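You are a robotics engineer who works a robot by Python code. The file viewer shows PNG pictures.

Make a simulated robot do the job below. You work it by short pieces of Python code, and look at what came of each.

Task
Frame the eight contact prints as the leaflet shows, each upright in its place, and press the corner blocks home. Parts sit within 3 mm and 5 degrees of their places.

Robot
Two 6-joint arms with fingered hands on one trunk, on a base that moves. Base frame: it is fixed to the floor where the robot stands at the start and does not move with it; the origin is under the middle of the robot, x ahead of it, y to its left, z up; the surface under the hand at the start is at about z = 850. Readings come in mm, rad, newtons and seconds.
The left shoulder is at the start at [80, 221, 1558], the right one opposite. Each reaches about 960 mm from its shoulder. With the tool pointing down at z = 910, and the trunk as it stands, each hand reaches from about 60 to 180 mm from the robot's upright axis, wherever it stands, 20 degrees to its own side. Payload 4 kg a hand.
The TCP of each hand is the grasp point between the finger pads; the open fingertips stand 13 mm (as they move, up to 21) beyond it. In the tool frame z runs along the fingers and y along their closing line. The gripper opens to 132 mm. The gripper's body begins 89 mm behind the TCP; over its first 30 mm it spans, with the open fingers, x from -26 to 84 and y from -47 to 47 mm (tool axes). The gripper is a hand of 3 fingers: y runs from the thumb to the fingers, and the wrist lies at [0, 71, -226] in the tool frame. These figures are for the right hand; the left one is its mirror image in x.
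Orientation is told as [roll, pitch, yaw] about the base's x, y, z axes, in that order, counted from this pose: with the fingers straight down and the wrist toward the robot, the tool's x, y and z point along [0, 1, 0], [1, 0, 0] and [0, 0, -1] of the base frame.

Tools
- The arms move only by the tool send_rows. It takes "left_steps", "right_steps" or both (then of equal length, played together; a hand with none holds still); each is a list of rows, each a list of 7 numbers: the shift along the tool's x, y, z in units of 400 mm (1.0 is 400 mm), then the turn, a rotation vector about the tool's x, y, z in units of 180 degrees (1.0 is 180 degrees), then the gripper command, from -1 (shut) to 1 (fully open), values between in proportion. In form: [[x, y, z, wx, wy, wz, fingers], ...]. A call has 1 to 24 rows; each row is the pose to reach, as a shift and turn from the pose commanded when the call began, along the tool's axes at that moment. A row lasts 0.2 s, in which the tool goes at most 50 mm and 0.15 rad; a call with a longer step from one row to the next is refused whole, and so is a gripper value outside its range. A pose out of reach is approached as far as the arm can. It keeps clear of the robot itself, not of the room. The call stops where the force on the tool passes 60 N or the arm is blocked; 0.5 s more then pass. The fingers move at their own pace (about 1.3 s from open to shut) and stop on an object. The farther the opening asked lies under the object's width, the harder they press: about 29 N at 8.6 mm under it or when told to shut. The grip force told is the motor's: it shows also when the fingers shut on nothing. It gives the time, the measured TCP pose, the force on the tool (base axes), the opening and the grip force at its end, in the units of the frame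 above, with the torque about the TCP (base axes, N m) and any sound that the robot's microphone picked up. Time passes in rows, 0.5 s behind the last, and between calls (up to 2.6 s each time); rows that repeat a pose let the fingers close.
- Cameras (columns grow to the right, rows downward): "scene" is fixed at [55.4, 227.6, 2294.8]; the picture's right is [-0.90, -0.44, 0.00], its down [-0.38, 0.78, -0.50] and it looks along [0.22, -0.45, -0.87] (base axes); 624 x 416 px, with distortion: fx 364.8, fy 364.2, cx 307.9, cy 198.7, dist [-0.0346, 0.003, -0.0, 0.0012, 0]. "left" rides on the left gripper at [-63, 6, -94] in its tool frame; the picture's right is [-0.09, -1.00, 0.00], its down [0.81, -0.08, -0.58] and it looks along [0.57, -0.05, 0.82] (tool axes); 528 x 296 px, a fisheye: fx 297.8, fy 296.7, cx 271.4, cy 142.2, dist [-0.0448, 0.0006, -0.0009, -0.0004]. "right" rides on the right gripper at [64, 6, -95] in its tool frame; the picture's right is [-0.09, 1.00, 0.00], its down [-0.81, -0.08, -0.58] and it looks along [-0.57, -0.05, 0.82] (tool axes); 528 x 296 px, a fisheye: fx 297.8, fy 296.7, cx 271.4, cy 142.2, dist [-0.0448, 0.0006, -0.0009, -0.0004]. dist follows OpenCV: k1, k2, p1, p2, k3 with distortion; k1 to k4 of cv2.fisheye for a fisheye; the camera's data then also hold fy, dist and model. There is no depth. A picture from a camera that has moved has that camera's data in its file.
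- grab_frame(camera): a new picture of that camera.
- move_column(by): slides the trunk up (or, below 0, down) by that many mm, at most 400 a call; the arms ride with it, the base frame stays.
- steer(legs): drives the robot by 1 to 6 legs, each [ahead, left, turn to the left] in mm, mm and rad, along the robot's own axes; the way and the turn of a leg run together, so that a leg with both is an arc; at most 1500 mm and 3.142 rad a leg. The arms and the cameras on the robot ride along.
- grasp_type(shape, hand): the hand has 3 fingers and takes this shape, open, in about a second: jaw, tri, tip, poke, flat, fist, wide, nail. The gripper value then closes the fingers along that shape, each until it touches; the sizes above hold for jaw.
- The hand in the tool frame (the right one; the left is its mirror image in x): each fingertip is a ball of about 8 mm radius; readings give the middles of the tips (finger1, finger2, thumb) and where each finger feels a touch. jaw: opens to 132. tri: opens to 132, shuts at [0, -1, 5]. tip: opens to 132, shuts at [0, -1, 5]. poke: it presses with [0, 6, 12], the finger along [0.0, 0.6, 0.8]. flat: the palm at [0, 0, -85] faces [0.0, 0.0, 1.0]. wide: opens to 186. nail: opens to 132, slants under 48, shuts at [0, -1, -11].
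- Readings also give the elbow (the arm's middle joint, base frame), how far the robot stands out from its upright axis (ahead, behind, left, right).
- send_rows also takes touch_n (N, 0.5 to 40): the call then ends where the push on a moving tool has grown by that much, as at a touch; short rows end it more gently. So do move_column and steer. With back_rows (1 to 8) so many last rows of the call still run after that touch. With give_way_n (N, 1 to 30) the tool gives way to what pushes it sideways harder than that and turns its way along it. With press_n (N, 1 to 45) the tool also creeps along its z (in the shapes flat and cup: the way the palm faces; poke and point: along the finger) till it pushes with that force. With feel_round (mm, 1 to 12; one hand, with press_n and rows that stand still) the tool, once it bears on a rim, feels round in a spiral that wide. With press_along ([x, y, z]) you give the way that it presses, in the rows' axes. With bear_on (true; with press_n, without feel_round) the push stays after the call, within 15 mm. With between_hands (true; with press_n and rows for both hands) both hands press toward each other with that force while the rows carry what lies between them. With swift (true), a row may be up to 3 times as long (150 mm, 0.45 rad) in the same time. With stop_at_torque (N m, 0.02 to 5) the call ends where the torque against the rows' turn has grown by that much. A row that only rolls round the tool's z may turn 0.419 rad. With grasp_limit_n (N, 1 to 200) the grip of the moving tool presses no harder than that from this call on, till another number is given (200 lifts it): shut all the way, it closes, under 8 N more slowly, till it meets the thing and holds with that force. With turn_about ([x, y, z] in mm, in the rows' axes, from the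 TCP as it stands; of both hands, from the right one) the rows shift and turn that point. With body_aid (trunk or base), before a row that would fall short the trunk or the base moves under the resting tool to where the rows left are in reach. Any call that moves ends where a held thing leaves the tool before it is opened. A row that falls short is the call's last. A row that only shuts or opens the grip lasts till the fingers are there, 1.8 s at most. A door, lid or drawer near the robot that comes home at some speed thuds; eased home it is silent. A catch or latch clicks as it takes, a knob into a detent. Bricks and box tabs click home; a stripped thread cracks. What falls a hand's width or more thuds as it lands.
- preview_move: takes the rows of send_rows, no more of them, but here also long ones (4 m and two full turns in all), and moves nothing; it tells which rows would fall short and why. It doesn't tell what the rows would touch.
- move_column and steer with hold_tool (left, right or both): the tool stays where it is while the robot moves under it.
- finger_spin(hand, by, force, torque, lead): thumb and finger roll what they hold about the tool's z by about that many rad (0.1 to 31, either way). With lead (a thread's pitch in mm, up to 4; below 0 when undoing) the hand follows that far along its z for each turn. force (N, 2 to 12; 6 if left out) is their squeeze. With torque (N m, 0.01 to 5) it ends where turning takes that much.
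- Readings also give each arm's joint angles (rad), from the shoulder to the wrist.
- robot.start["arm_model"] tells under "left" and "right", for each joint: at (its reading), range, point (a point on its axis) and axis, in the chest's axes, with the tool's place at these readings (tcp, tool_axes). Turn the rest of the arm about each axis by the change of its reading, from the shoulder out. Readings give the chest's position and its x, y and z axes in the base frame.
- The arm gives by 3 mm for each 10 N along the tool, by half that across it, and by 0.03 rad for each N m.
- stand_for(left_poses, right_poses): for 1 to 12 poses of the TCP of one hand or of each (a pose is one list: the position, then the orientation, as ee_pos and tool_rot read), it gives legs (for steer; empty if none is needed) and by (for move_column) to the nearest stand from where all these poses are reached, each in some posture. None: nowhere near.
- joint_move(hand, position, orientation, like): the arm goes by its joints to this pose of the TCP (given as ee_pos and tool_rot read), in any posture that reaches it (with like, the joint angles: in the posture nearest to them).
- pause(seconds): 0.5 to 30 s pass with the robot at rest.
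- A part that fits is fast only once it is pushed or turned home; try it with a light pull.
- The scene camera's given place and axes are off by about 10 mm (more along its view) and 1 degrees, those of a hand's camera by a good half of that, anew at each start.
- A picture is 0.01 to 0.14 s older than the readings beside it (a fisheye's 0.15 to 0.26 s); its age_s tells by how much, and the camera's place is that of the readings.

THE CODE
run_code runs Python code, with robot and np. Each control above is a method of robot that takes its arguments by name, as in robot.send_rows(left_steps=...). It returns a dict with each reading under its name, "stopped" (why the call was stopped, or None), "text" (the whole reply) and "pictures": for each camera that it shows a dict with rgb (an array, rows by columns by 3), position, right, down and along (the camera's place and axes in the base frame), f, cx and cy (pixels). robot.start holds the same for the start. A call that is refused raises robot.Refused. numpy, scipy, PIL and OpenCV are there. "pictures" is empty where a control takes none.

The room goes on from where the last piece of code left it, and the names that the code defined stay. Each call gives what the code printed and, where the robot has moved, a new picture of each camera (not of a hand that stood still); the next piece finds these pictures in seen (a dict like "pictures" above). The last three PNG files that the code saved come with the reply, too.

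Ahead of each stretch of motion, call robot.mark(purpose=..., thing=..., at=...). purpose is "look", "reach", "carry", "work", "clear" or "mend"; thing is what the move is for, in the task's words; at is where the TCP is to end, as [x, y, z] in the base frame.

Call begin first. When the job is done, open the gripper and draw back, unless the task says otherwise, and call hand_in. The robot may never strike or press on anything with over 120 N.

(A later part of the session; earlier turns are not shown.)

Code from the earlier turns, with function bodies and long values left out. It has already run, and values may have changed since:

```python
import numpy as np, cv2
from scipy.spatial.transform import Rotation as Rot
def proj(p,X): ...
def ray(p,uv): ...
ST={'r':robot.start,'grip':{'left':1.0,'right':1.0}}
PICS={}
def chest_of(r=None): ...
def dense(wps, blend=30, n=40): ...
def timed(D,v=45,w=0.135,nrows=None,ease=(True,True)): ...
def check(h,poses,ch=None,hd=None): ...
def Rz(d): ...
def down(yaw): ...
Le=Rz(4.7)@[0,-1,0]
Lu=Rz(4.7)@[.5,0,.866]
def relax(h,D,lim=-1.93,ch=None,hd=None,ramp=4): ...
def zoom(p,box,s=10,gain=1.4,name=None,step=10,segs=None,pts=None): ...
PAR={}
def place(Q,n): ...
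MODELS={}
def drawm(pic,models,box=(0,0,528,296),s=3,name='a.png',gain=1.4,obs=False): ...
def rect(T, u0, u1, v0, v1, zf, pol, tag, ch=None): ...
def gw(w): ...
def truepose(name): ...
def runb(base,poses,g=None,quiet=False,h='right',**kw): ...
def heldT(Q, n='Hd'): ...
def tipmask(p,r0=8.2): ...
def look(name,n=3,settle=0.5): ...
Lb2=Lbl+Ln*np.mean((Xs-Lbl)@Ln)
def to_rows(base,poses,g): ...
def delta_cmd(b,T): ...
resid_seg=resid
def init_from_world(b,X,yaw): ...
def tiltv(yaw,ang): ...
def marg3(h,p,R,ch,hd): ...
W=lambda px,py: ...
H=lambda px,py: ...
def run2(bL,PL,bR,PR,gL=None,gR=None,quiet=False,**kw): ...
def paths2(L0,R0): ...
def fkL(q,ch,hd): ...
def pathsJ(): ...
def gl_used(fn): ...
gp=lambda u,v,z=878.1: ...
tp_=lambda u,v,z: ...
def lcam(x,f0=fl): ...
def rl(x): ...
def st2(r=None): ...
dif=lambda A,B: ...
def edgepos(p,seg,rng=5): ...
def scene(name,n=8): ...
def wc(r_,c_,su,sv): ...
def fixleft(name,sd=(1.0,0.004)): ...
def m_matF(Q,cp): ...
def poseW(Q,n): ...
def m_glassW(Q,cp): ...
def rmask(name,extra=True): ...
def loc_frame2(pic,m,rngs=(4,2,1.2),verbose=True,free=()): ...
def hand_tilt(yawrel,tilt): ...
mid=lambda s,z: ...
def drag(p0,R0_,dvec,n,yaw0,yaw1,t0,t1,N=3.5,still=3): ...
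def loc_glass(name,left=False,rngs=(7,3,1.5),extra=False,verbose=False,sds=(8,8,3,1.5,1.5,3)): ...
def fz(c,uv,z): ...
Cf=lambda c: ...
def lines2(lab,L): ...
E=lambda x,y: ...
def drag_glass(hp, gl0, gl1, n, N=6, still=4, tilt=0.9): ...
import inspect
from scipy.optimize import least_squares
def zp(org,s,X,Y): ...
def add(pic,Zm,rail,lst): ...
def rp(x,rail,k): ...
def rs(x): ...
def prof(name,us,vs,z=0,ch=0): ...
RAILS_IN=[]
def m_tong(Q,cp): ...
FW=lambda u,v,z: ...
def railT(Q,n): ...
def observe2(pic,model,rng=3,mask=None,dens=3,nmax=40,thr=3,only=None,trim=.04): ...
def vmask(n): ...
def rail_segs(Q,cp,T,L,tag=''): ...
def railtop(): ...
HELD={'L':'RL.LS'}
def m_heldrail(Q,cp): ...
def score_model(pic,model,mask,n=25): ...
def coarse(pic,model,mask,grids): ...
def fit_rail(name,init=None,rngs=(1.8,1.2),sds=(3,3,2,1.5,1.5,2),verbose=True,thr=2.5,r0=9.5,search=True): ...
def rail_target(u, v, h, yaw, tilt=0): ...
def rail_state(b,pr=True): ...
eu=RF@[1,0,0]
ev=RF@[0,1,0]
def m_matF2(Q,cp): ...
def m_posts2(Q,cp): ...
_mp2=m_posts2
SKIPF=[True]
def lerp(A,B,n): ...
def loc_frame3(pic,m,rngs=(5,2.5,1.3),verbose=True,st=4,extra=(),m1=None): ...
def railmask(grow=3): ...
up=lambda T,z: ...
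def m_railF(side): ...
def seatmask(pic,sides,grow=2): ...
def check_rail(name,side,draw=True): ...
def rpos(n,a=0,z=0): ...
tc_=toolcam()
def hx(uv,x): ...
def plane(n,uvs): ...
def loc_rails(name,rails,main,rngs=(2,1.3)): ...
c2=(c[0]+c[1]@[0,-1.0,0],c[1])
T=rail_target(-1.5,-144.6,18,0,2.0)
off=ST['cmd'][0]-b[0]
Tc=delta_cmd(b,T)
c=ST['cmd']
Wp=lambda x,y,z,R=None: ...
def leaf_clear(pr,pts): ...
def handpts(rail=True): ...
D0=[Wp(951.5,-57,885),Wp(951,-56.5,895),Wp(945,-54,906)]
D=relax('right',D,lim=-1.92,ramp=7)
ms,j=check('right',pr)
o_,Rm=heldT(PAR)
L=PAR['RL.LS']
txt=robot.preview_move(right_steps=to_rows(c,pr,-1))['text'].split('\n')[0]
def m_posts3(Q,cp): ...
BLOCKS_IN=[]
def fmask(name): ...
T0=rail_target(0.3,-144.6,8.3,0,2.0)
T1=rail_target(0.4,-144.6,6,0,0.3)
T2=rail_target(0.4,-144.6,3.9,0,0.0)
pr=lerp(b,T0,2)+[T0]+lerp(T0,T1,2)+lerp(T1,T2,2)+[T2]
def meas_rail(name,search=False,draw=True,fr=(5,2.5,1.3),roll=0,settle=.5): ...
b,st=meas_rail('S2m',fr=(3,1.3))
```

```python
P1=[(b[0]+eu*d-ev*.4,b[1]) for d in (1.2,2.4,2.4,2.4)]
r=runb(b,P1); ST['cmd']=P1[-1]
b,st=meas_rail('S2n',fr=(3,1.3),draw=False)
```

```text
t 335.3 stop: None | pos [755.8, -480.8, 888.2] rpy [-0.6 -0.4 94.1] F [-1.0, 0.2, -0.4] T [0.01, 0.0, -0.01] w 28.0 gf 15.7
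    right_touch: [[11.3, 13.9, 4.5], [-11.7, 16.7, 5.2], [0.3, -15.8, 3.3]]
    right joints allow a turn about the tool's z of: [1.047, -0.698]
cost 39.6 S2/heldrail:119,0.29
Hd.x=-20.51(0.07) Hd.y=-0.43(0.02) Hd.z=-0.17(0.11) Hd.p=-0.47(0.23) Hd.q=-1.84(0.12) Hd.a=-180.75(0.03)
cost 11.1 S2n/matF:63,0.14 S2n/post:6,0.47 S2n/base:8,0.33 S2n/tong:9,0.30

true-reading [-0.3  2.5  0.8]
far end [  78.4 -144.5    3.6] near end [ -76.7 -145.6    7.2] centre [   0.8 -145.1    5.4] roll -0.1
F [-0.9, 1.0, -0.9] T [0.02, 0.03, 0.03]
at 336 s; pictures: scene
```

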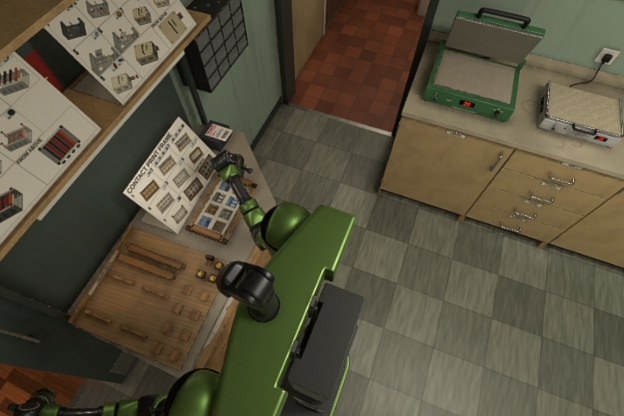

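```python
T2=rail_target(0.6,-144.7,4.4,0,0.0)
pr=lerp(b,T2,2)+[T2]
r=runb(b,pr,quiet=False); 
robot.mark(purpose='clear',thing='short rail',at=[float(x) for x in T2[0]+[0,0,45]])
c=T2
r=runb(c,[c,up(c,.7),up(c,1.5),up(c,7),up(c,19),up(c,35),up(c,46)],g=[gw(36)]+[gw(41)]*6); ST['cmd']=up(c,46)
RAILS_IN.append('right'); look('S2r'); b=check_rail('S2r','right')
```

```text
t 336.5 stop: None | pos [755.6, -479.4, 889.4] rpy [-2.1 -0.7 93.7] F [-1.0, 0.5, -1.0] T [-0.04, 0.03, 0.0] w 28.0 gf 16.1
    right_touch: [[10.7, 15.4, 5.2], [-11.3, 15.8, 4.4], [0.4, -15.8, 3.2]]
    right joints allow a turn about the tool's z of: [1.047, -0.698]
t 339.2 stop: None | pos [753.6, -481.8, 934.5] rpy [-2.2 -0.5 93.6] F [0.1, -0.3, -0.1] T [0.0, -0.01, 0.0] w 41.6 gf 0.1
    right joints allow a turn about the tool's z of: [0.873, -0.698]
cost 10.7 S2r/matF:98,0.14 S2r/post:28,0.11 S2r/base:4,0.01 S2r/tong:4,0.22

true-reading [-2.   1.8 -0.3]
cost 36.6 S2r/Pright:165,0.24
Pright.u=0.55(0.35) Pright.v=-144.85(0.10) Pright.z=-0.04(0.18) Pright.p=-0.76(0.34) Pright.q=-0.46(0.29) Pright.a=-0.04(0.03)
at 340 s; pictures: scene, right, a.png
```

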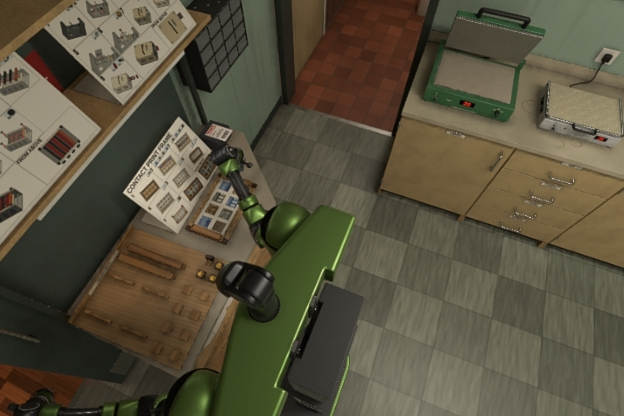

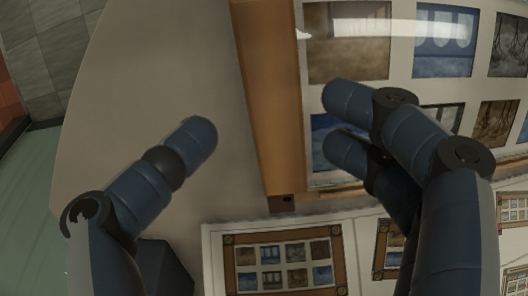

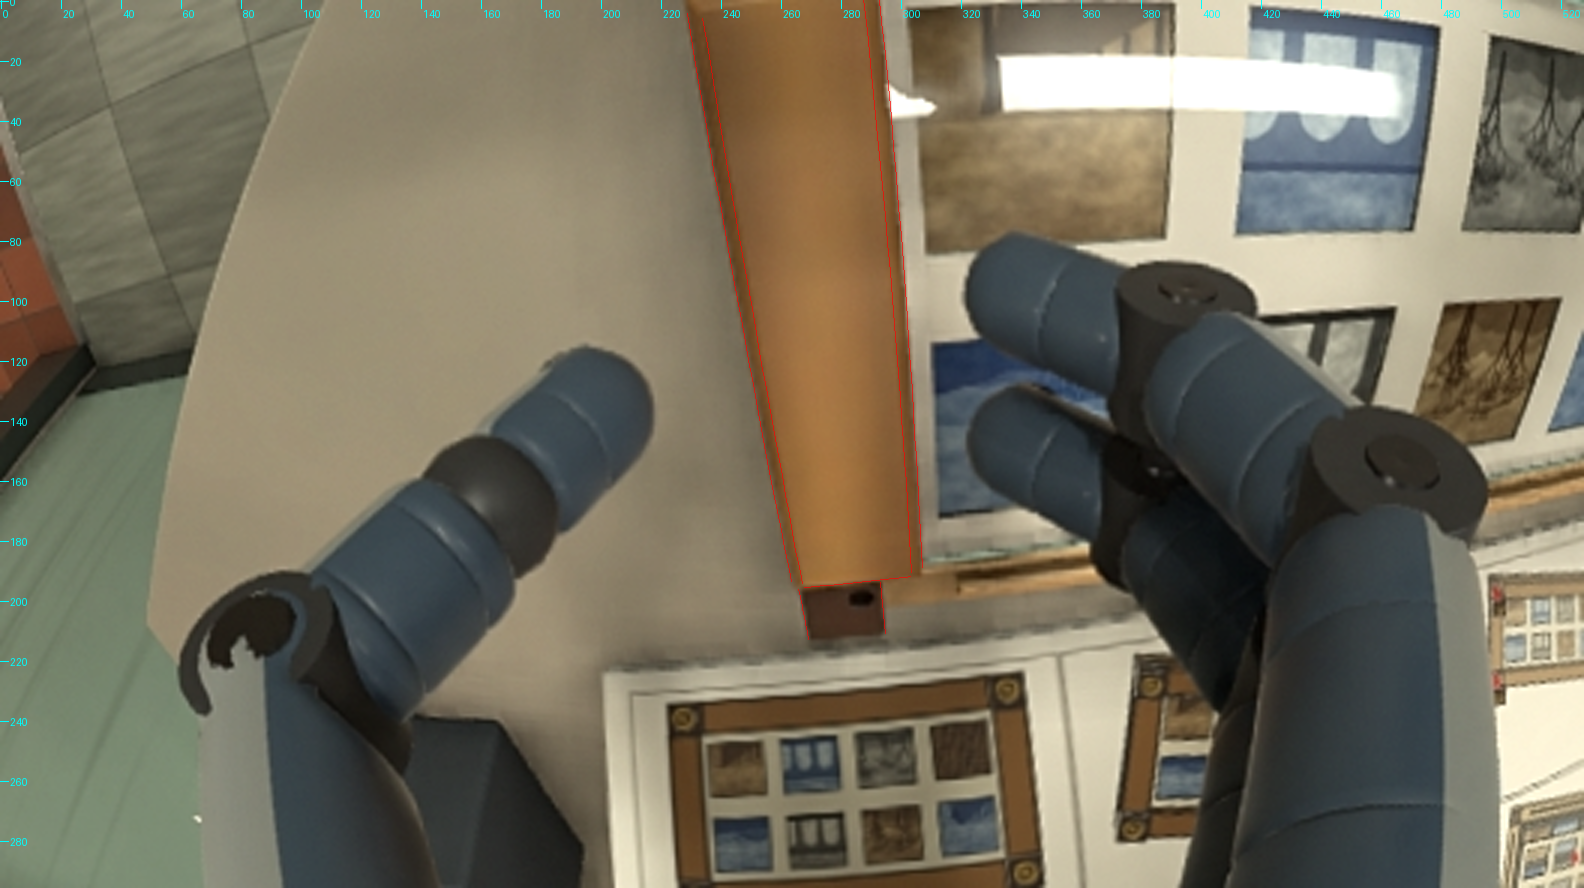

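```python
HELD['L']='RL.LL'; off=np.zeros(3)
robot.mark(purpose='reach',thing='long rail',at=[float(x) for x in rpos('L1',6)])
H_=(rpos('L1',6,21)+Rz(5.5)@[0,.8,0],down(95.5))
D=dense([b,(np.array([800.,-330,938]),down(95)),(np.array([825.,-90,938]),down(95.5)),(H_[0]+[-6,-8,26],H_[1]),H_],60)
D=relax('right',D,lim=-1.92,ramp=7); pr=timed(D,v=44,w=.12)
ms,j=check('right',pr); print(len(pr),ms.round(2),leaf_clear(pr,handpts(False)),[int(np.degrees(np.arccos(-R[2,2]))) for p,R in pr])
txt=robot.preview_move(right_steps=to_rows(b,pr,0))['text'].split('\n')[0]; print(txt); assert txt.startswith('every') and ms.min()>0
r=runb(b,pr,g=gw(34)); ST['cmd']=H_
pk=look('L1g'); b=truepose('L1g_right'); print(b[0],H_[0])
ini=init_from_world(b,rpos('L1'),PAR['L1.a']); print(np.round(ini,1))
fit_rail('L1g',ini,sds=(3,3,1.5,.3,.4,2)); print(ST['r']['right_fingertips'])
drawm('L1g_tool',['heldrail'],name='a.png',gain=1.7)
```

```text
16 [0.41 0.37 0.32 0.27 0.22 0.18 0.14 0.14 0.12 0.1  0.09 0.1  0.11 0.14 0.15 0.18] [136 126 113 100  90  82  75  69  70  64  68  74  91 113 115 118] [1, 1, 0, 0, 0, 0, 1, 5, 8, 8, 9, 9, 7, 4, 0, 0]
every row is in reach
t 344.3 stop: None | pos [905.4, 50.5, 900.5] rpy [-0.2  0.2 95.8] F [0.0, -0.2, 0.7] T [-0.02, 0.02, 0.03] w 34.7 gf 0.1
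    right joints allow a turn about the tool's z of: [0.524, -1.571]
[905.97  50.48 900.18] [903.94  51.53 901.16]
[   8.     0.6   20.     0.2   -0.2 -179.6]
cost 37.2 L1/heldrail:107,0.37
Hd.x=9.29(0.61) Hd.y=1.37(0.03) Hd.z=17.80(0.19) Hd.p=0.30(0.27) Hd.q=0.43(0.18) Hd.a=-179.88(0.03)
[[12.1, 25.3, 4.6], [-11.9, 24.3, 4.6], [0.7, -24.9, 3.9]]
at 345 s; pictures: scene, right, a.png
```

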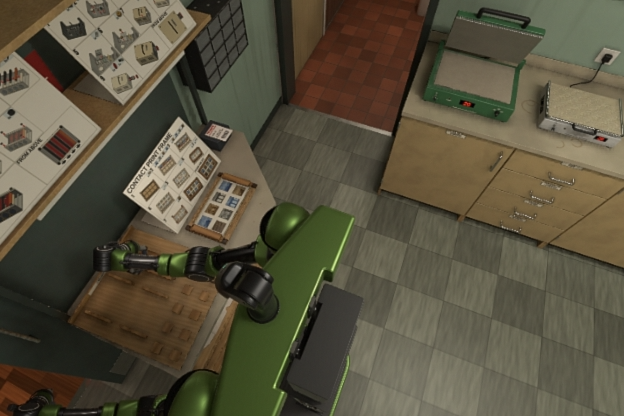

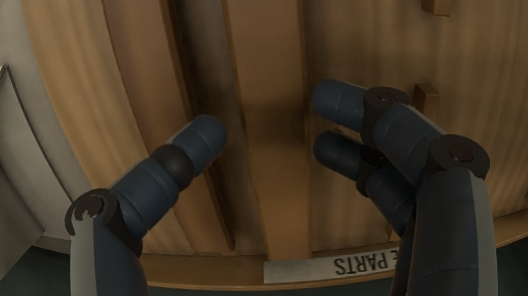

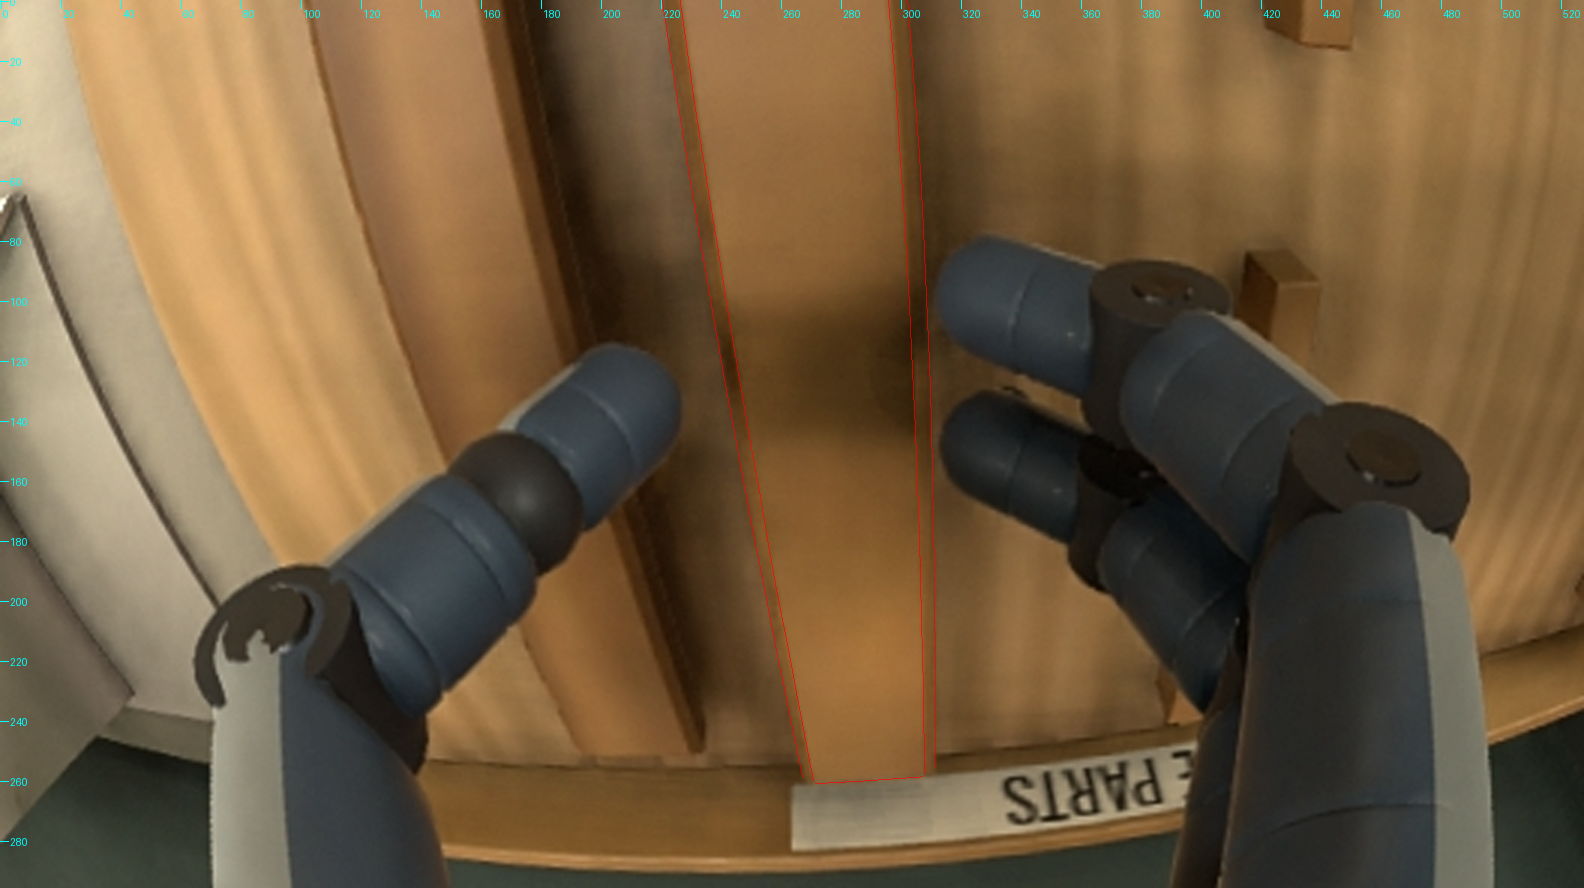

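```python
G=(b[0]+b[1]@[0,2.3,18.2],b[1])
pr=[(b[0]+b[1]@[0,2.3,z],b[1]) for z in (2,5,9,13,16,18.2,18.2)]
r=runb(b,pr,touch_n=5); ST['cmd']=G
pk=look('L1d'); b=truepose('L1d_right')
fit_rail('L1d',[9.3,-.9,-.4,0,.2,-179.9],sds=(2,3,1.5,.3,.4,2)); print(ST['r']['right_contact_force'])
drawm('L1d_tool',['heldrail'],name='a.png',gain=1.7)
```

```text
t 346.5 stop: None | pos [903.9, 53.1, 882.0] rpy [-0.2  0.2 95.8] F [0.2, 0.0, 0.4] T [0.02, 0.02, 0.0] w 34.7 gf 0.0
    right joints allow a turn about the tool's z of: [0.349, -1.571]
cost 33.4 L1/heldrail:121,0.27
Hd.x=8.99(0.56) Hd.y=-1.25(0.03) Hd.z=0.81(0.13) Hd.p=0.10(0.26) Hd.q=0.78(0.14) Hd.a=-179.95(0.03)
[-0.4, 0.4, -0.5]
at 347 s; pictures: scene, right, a.png
```

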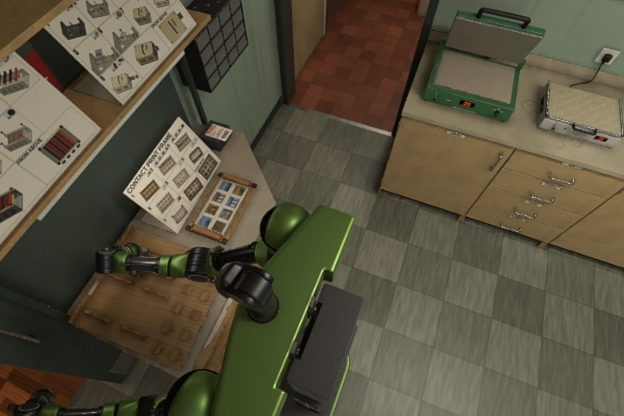

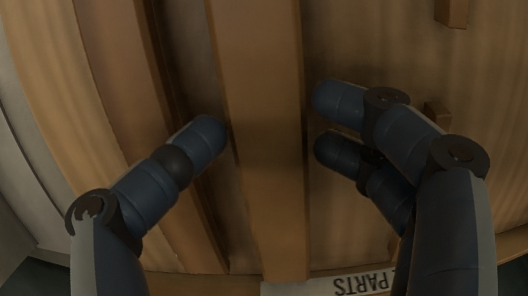

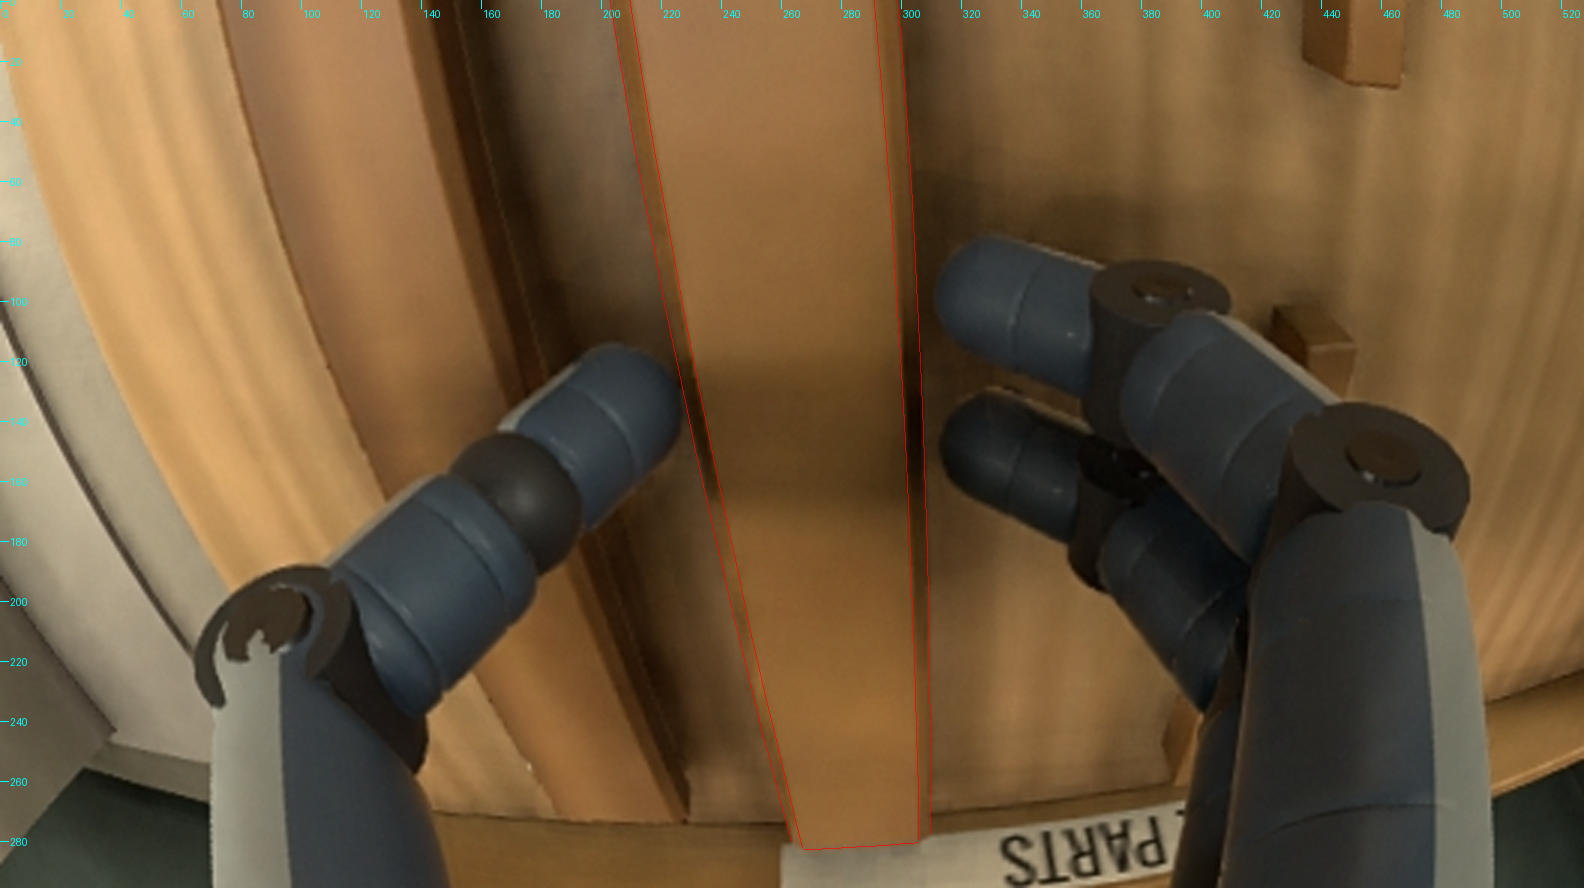

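```python
c2=(b[0]+b[1]@[0,-.3,1.1],b[1])
r=runb(b,[c2,c2,c2],g=[gw(34),gw(34),-1],grasp_limit_n=18); ST['cmd']=c2
pk=look('L1c',settle=0); fit_rail('L1c',[9.,-.5,-.4,0,.2,-179.9],sds=(2,3,1.5,.3,.4,2)); b=truepose('L1c_right')
print(resid_seg('L1c_tool','heldrail'))
drawm('L1c_tool',['heldrail'],box=(130,0,430,296),s=4,name='a.png',gain=1.7)
# plan the carry from the raised trunk
ch,hd=chest_of(); ch2=np.array(ch)+[0,0,115]
A=(b[0]+[0,0,115],b[1]); Tf=rail_target(83.7,1.5,20,90,1.2); print(Tf[0],np.degrees(np.arctan2(Tf[1][1,1],Tf[1][0,1])))
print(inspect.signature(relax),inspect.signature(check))
```

```text
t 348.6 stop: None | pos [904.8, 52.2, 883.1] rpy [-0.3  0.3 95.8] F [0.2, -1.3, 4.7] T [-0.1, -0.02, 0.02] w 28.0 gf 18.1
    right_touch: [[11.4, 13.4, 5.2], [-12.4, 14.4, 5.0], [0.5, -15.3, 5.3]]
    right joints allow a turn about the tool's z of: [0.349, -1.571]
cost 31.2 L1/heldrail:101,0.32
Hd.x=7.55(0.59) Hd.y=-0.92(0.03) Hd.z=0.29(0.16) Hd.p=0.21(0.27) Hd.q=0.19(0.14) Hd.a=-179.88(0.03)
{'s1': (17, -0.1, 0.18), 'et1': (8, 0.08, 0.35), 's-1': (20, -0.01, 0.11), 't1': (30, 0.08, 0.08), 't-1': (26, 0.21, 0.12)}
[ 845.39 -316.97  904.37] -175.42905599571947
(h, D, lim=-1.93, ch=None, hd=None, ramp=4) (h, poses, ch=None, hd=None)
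at 349 s; pictures: scene, right, a.png
```

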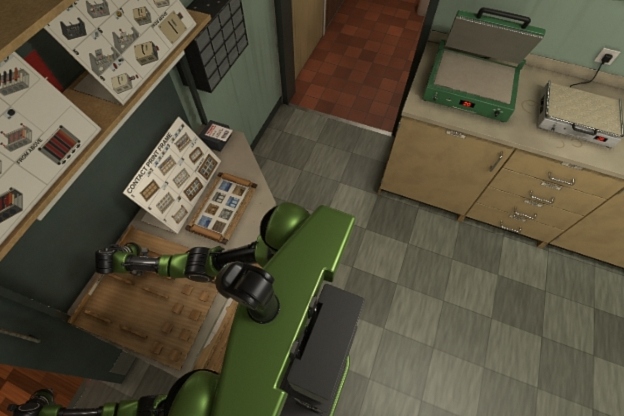

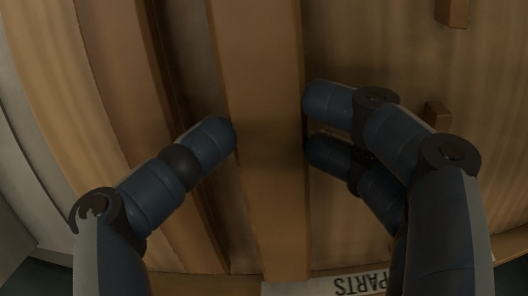

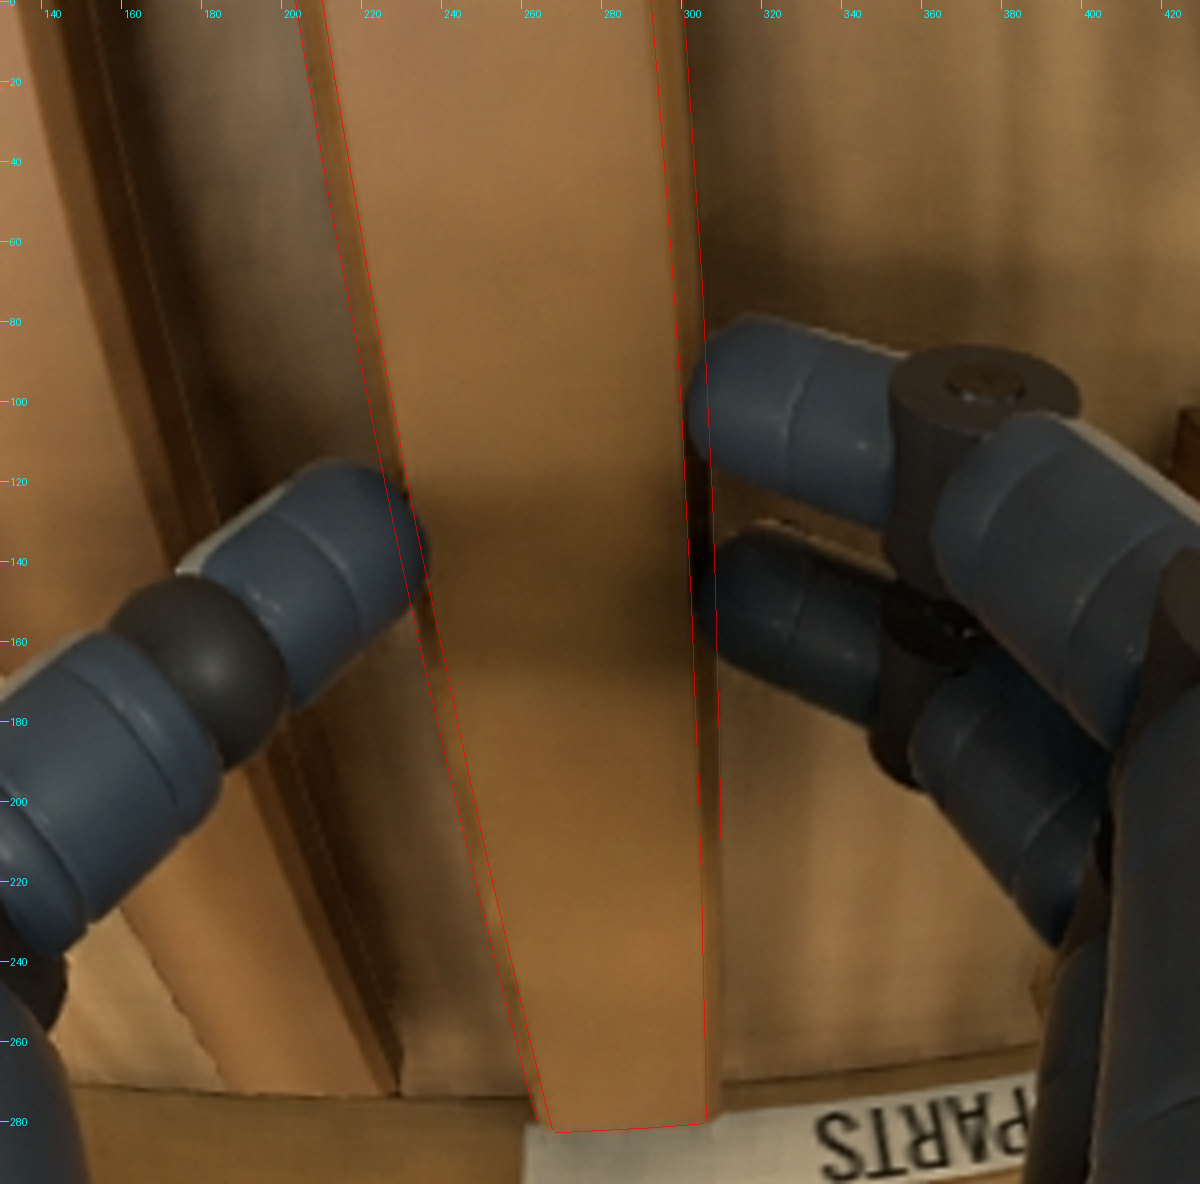

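```python
robot.mark(purpose='mend',thing='long rail',at=[float(x) for x in b[0]+[0,0,-2]])
c2=(b[0]+b[1]@[0,-.3,0.8],b[1])
r=runb(b,[b,c2,c2,c2,c2],g=[gw(34)]*5,grasp_limit_n=16)
pk=look('L1e',settle=0); fit_rail('L1e',[8.,-.8,-1.5,0,.2,-179.9],sds=(2,3,1.5,.3,.3,2))
if PAR['Hd.z']<-0.9:
    r=runb(c2,[c2],g=-1,grasp_limit_n=16)
    pk=look('L1f',settle=0); fit_rail('L1f',sds=(2,3,1.5,.3,.3,2)); b=truepose('L1f_right')
    drawm('L1f_tool',['heldrail'],box=(130,0,430,296),s=4,name='a.png',gain=1.7)
```

```text
t 350.6 stop: None | pos [904.8, 53.0, 886.1] rpy [-0.2  0.3 95.7] F [-0.1, -2.2, 10.8] T [-0.2, -0.05, -0.01] w 33.1 gf 0.1
    right_touch: [-, -, [-0.1, -19.3, 6.9]]
    right joints allow a turn about the tool's z of: [0.349, -1.571]
cost 10.7 L1/heldrail:37,0.30
Hd.x=10.25(1.01) Hd.y=-3.55(0.05) Hd.z=-2.19(0.23) Hd.p=-0.12(0.29) Hd.q=0.30(0.20) Hd.a=-179.69(0.05)
t 352.9 stop: None | pos [904.8, 53.5, 881.7] rpy [-0.1  0.  95.9] F [0.6, -0.4, -0.7] T [0.03, -0.02, 0.0] w 17.4 gf 15.9
    right_touch: [[10.2, 0.8, 3.8], [-11.8, 3.4, 5.4], [0.7, -18.5, 3.7]]
    right joints allow a turn about the tool's z of: [0.349, -1.571]
cost 5.3 L1/heldrail:14,0.33
Hd.x=9.14(1.26) Hd.y=-4.74(0.21) Hd.z=-3.44(0.73) Hd.p=-0.15(0.30) Hd.q=0.34(0.28) Hd.a=-180.42(0.13)
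at 353 s; pictures: scene, right, a.png
```

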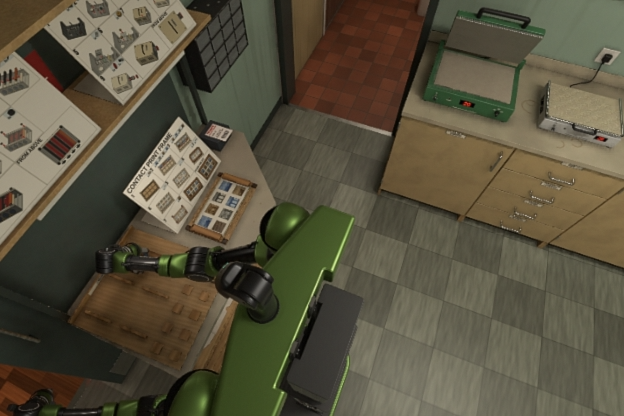

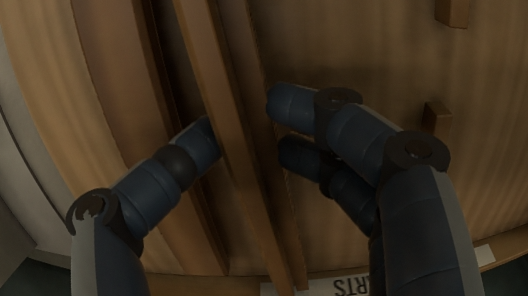

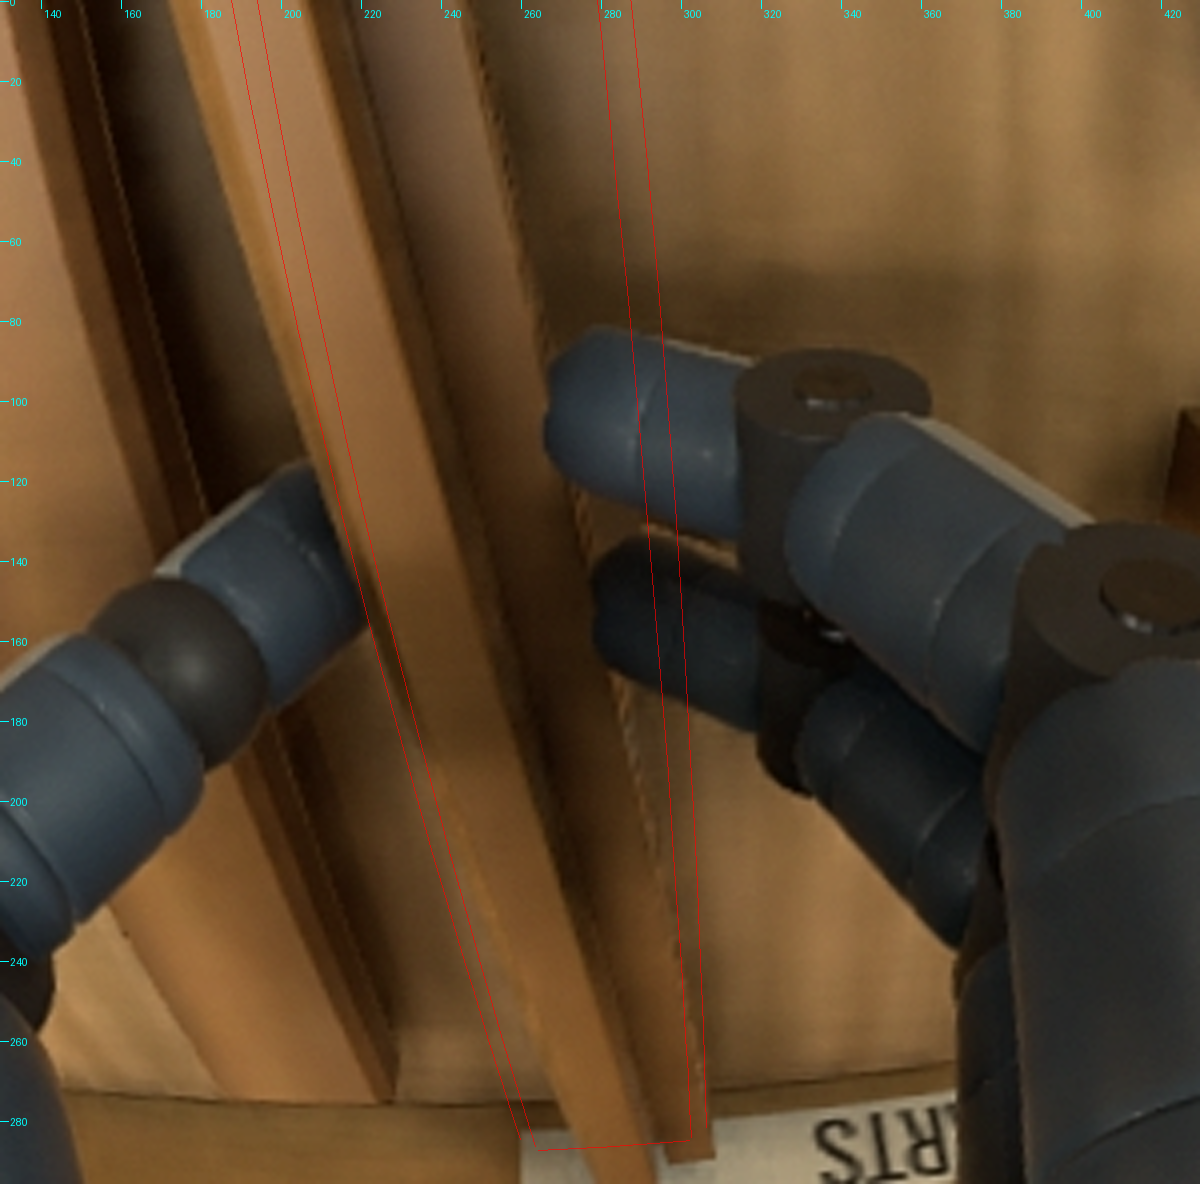

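```python
zoom(PICS['L1e_right'],(100,0,430,296),s=3,gain=1.7,name='a.png',step=20)
zoom(PICS['L1f_right'],(150,0,290,90),s=10,gain=1.7,name='b.png',step=10)
zoom(PICS['L1f_right'],(200,190,340,296),s=10,gain=1.7,name='c.png',step=10)
print(ST['r']['right_fingertips'])
```

```text
[[12.4, 6.8, 4.7], [-11.7, 8.7, 5.0], [-0.2, -24.3, 2.8]]
at 353 s; pictures: a.png, b.png, c.png
```

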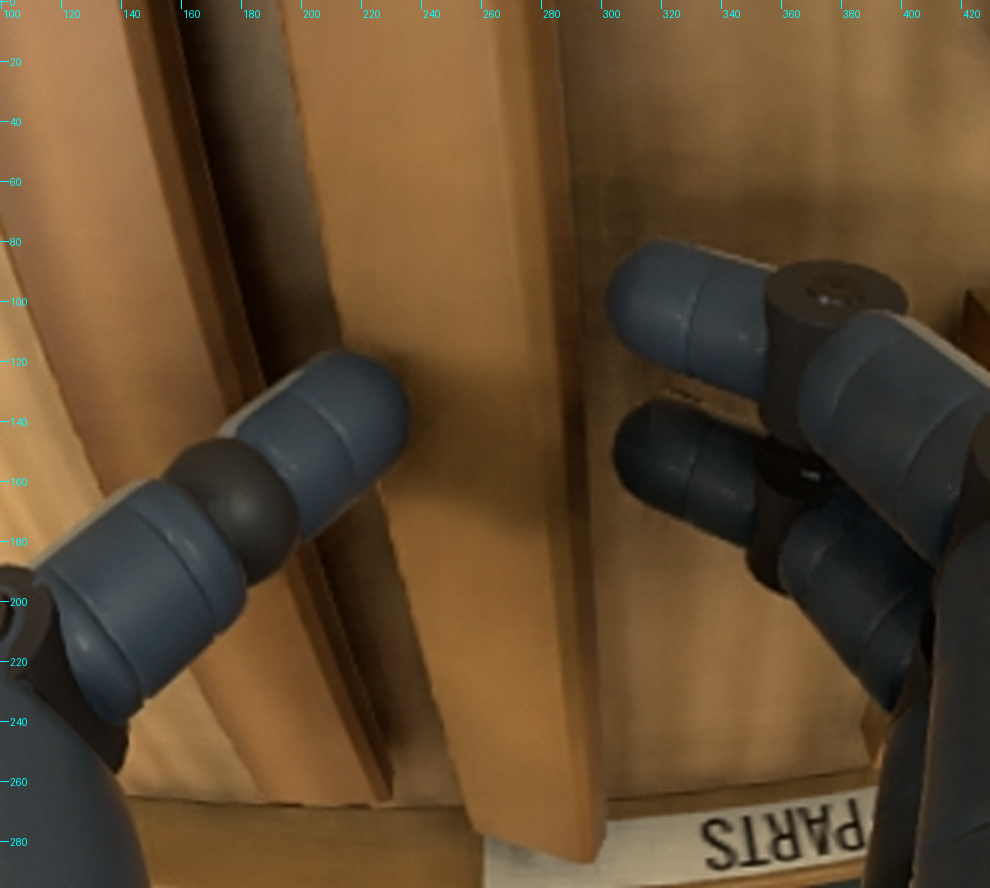

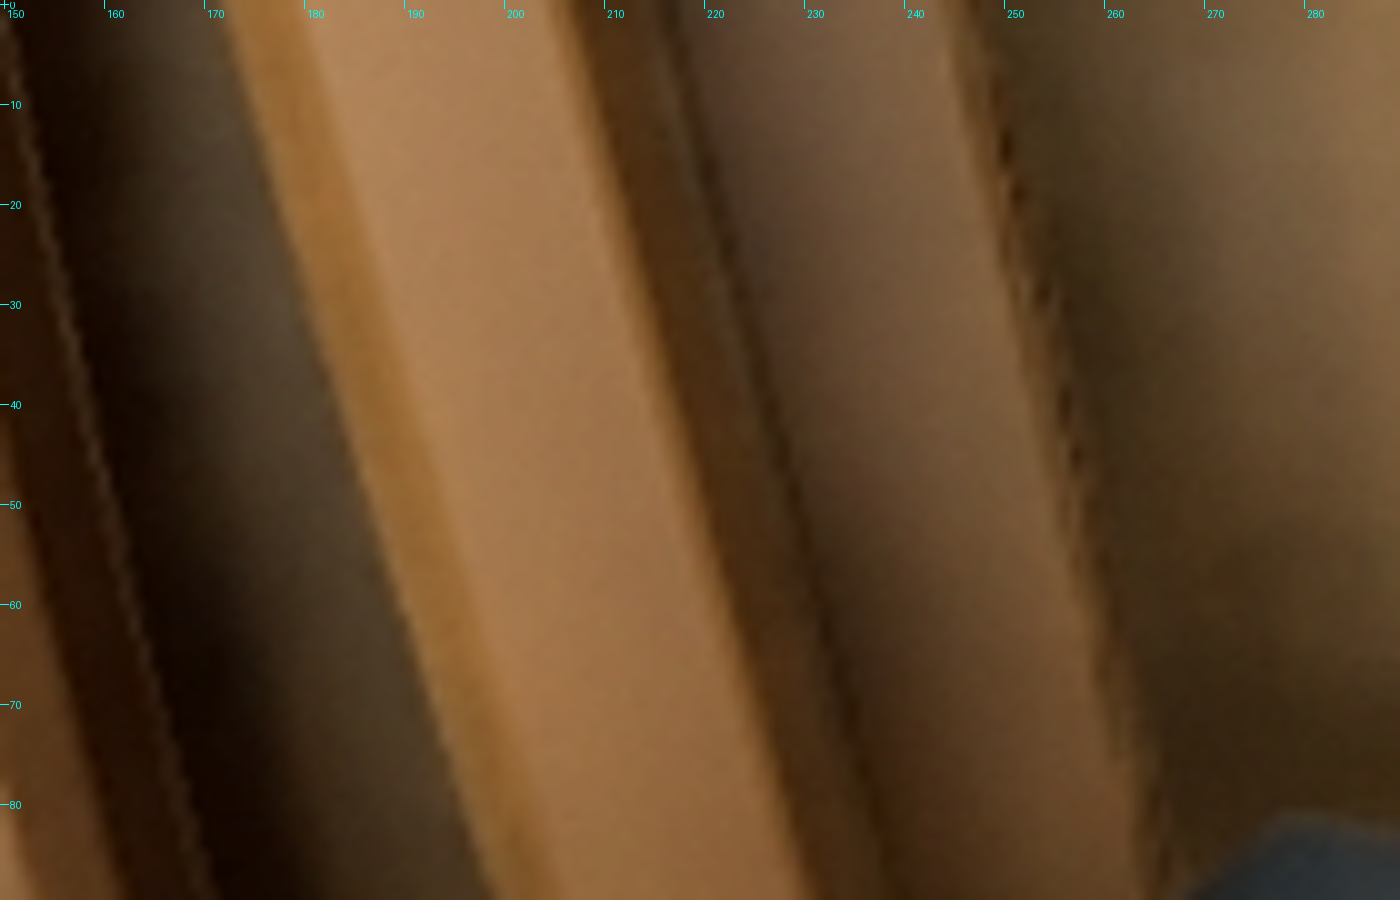

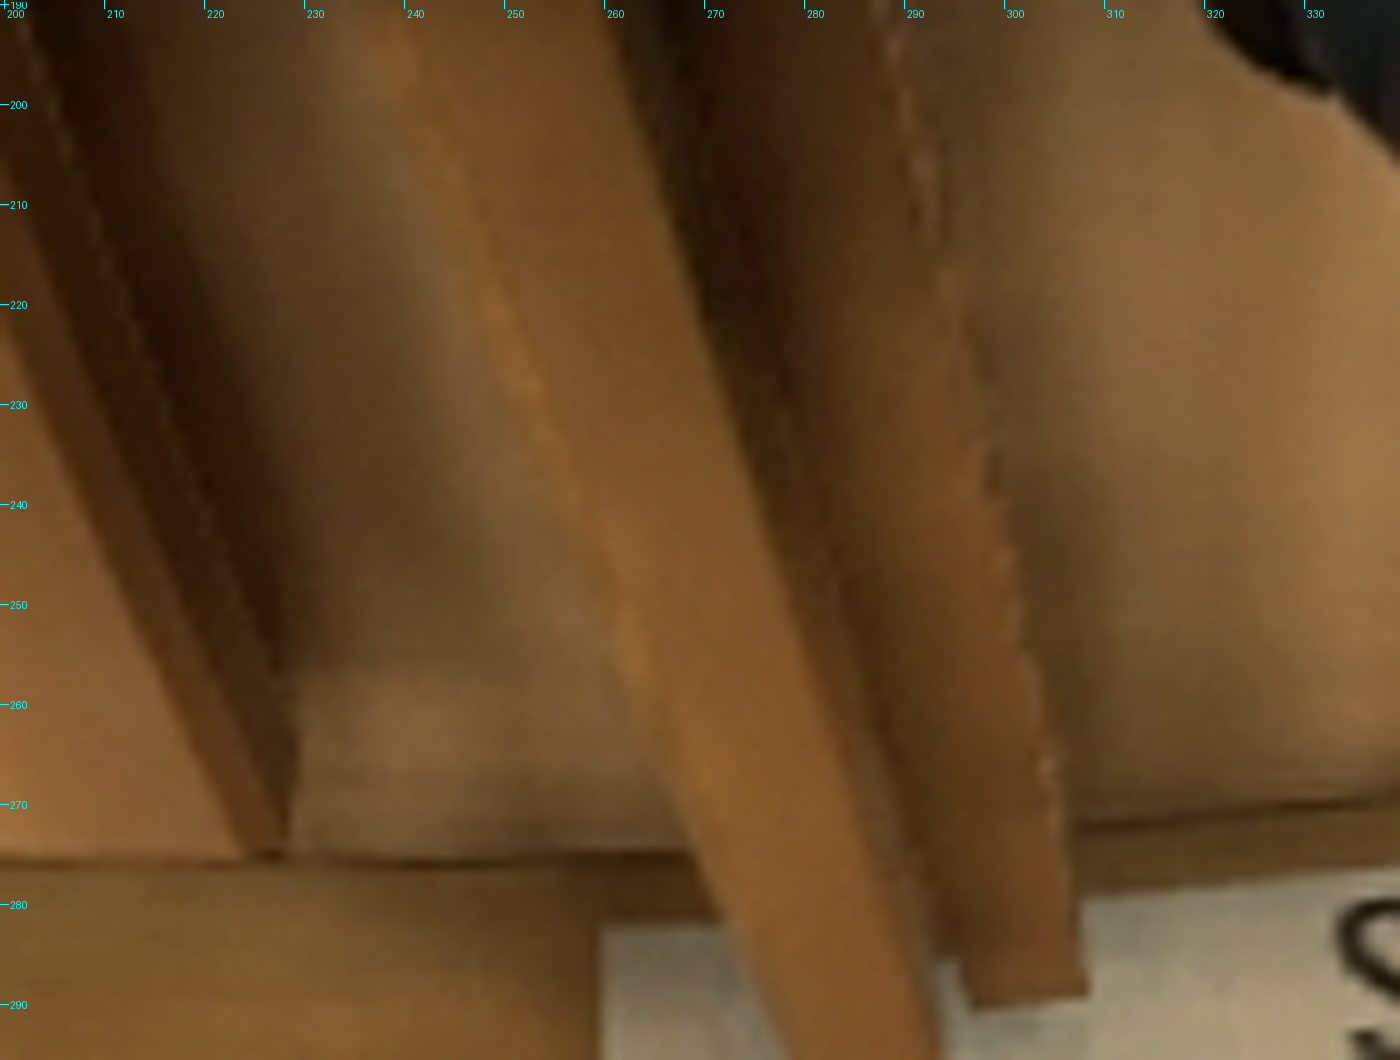

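```python
W_,wl_,h1_,hs_,ch_r,cz_,L_=[PAR['RL.'+k] for k in('W','wl','h1','hs','ch','cz','LL')]; h2_=hs_+cz_
E_={'top':(W_-ch_r,h2_),'sh':(W_,hs_),'lb':(W_,h1_),'ic':(wl_,h1_),'bi':(wl_,0)}
obsl=[('top',172.3,0),('sh',179.3,0),('lb',206,0),('ic',216.5,0),('bi',245,0),('top',196,80),('sh',203,80),('lb',228,80),('ic',238,80),('bi',263,80),('top',237.3,190),('lb',260,190),('bi',288.5,190),('top',272,280),('lb',288,280),('bi',307,280)]
def railpose(x): return np.array(x[:3]),Rot.from_euler('xyz',np.radians(x[3:6])).as_matrix()@np.diag([1,-1,-1.])
def rs2(x):
    o_,Rm=railpose(x); out=[]
    for k,u,v in obsl:
        w,z=E_[k]; A,B=o_+Rm@[-100,w,z-h2_],o_+Rm@[100,w,z-h2_]; n=np.cross(A-tc_['position'],B-tc_['position']); d=ray(tc_,np.array([[u,v]],float))[0]
        out.append(n@d/np.linalg.norm(n)/np.linalg.norm(d)*298)
    out+=list(proj(tc_,o_+Rm@[L_,wl_,-h2_])-[308.3,289.2])+list(proj(tc_,o_+Rm@[L_,wl_,h1_-h2_])-[296.5,290.5])
    return np.array(out)
best=None
for p0 in (80,-80):
    s_=least_squares(rs2,[8,-17,4,p0,0,-180])
    if best is None or s_.cost<best.cost: best=s_
print(best.x.round(1),best.fun.round(1)); o_,Rm=railpose(best.x)
for k,(w,z) in dict(E_,bo=(-W_,0),so=(-W_,hs_)).items():
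    print(k,[(o_+Rm@[a,w,z-h2_]).round(1).tolist() for a in(-130,best.x[0],130)])
b=truepose('L1f_right'); print(b[0], 'tray at tool z',b[0][2]-862.6)
```

```text
[   6.8  -17.8    6.5   95.5    0.8 -185.1] [ 1.6 -2.3  1.2  1.5 -1.   1.7 -2.4  0.6  0.6 -0.7 -1.3  0.6 -1.5 -0.1  0.8 -0.3  0.5  0.3  0.7 -0.6]
top [[136.4, -30.7, -4.4], [0.1, -18.4, -6.3], [-122.6, -7.4, -8.1]]
sh [[136.6, -28.8, -7.2], [0.3, -16.6, -9.1], [-122.4, -5.6, -10.9]]
lb [[137.4, -19.8, -8.0], [1.1, -7.6, -10.0], [-121.5, 3.4, -11.8]]
ic [[137.3, -18.8, 2.3], [1.1, -6.6, 0.4], [-121.6, 4.4, -1.4]]
bi [[138.1, -10.8, 1.5], [1.8, 1.5, -0.4], [-120.9, 12.5, -2.2]]
bo [[138.0, -8.8, 21.9], [1.7, 3.4, 19.9], [-121.0, 14.5, 18.1]]
so [[136.4, -25.8, 23.5], [0.1, -13.6, 21.6], [-122.5, -2.6, 19.8]]
[904.62  53.72 881.15] tray at tool z 18.547459150273767
at 353 s; pictures: none, as the robot has not moved
```

```python
robot.mark(purpose='mend',thing='long rail',at=[float(x) for x in b[0]+b[1]@[0,37,-22]])
wp=[(0,0,34),(0,1,36),(0,5,41),(2,10.5,46),(6,12,46),(9.8,14.7,46),(13.6,17,46),(18,19.2,46),(22.3,21,46),(27,22,46),(31.5,22.3,46),(35,22.3,46),(37,22.3,46),(37,22.3,46)]
pr=[(b[0]+b[1]@[0,dy,-dz],b[1]) for dy,dz,_ in wp]
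r=runb(b,pr,g=[gw(w) for *_,w in wp],touch_n=8); ST['cmd']=pr[-1]
print([l for l in r['text'].split('\n') if 'sound' in l.lower() or 'hear' in l.lower()])
pk=look('L1i'); zoom(pk,(0,0,528,296),s=3,gain=1.6,name='a.png',step=20)
```

```text
t 360.9 stop: None | pos [901.1, 89.8, 902.9] rpy [ 0.   0.  95.9] F [0.2, 0.4, -0.4] T [0.01, -0.01, -0.01] w 46.4 gf 0.0
    right joints allow a turn about the tool's z of: [0.349, -1.571]
[]
at 362 s; pictures: scene, right, a.png
```

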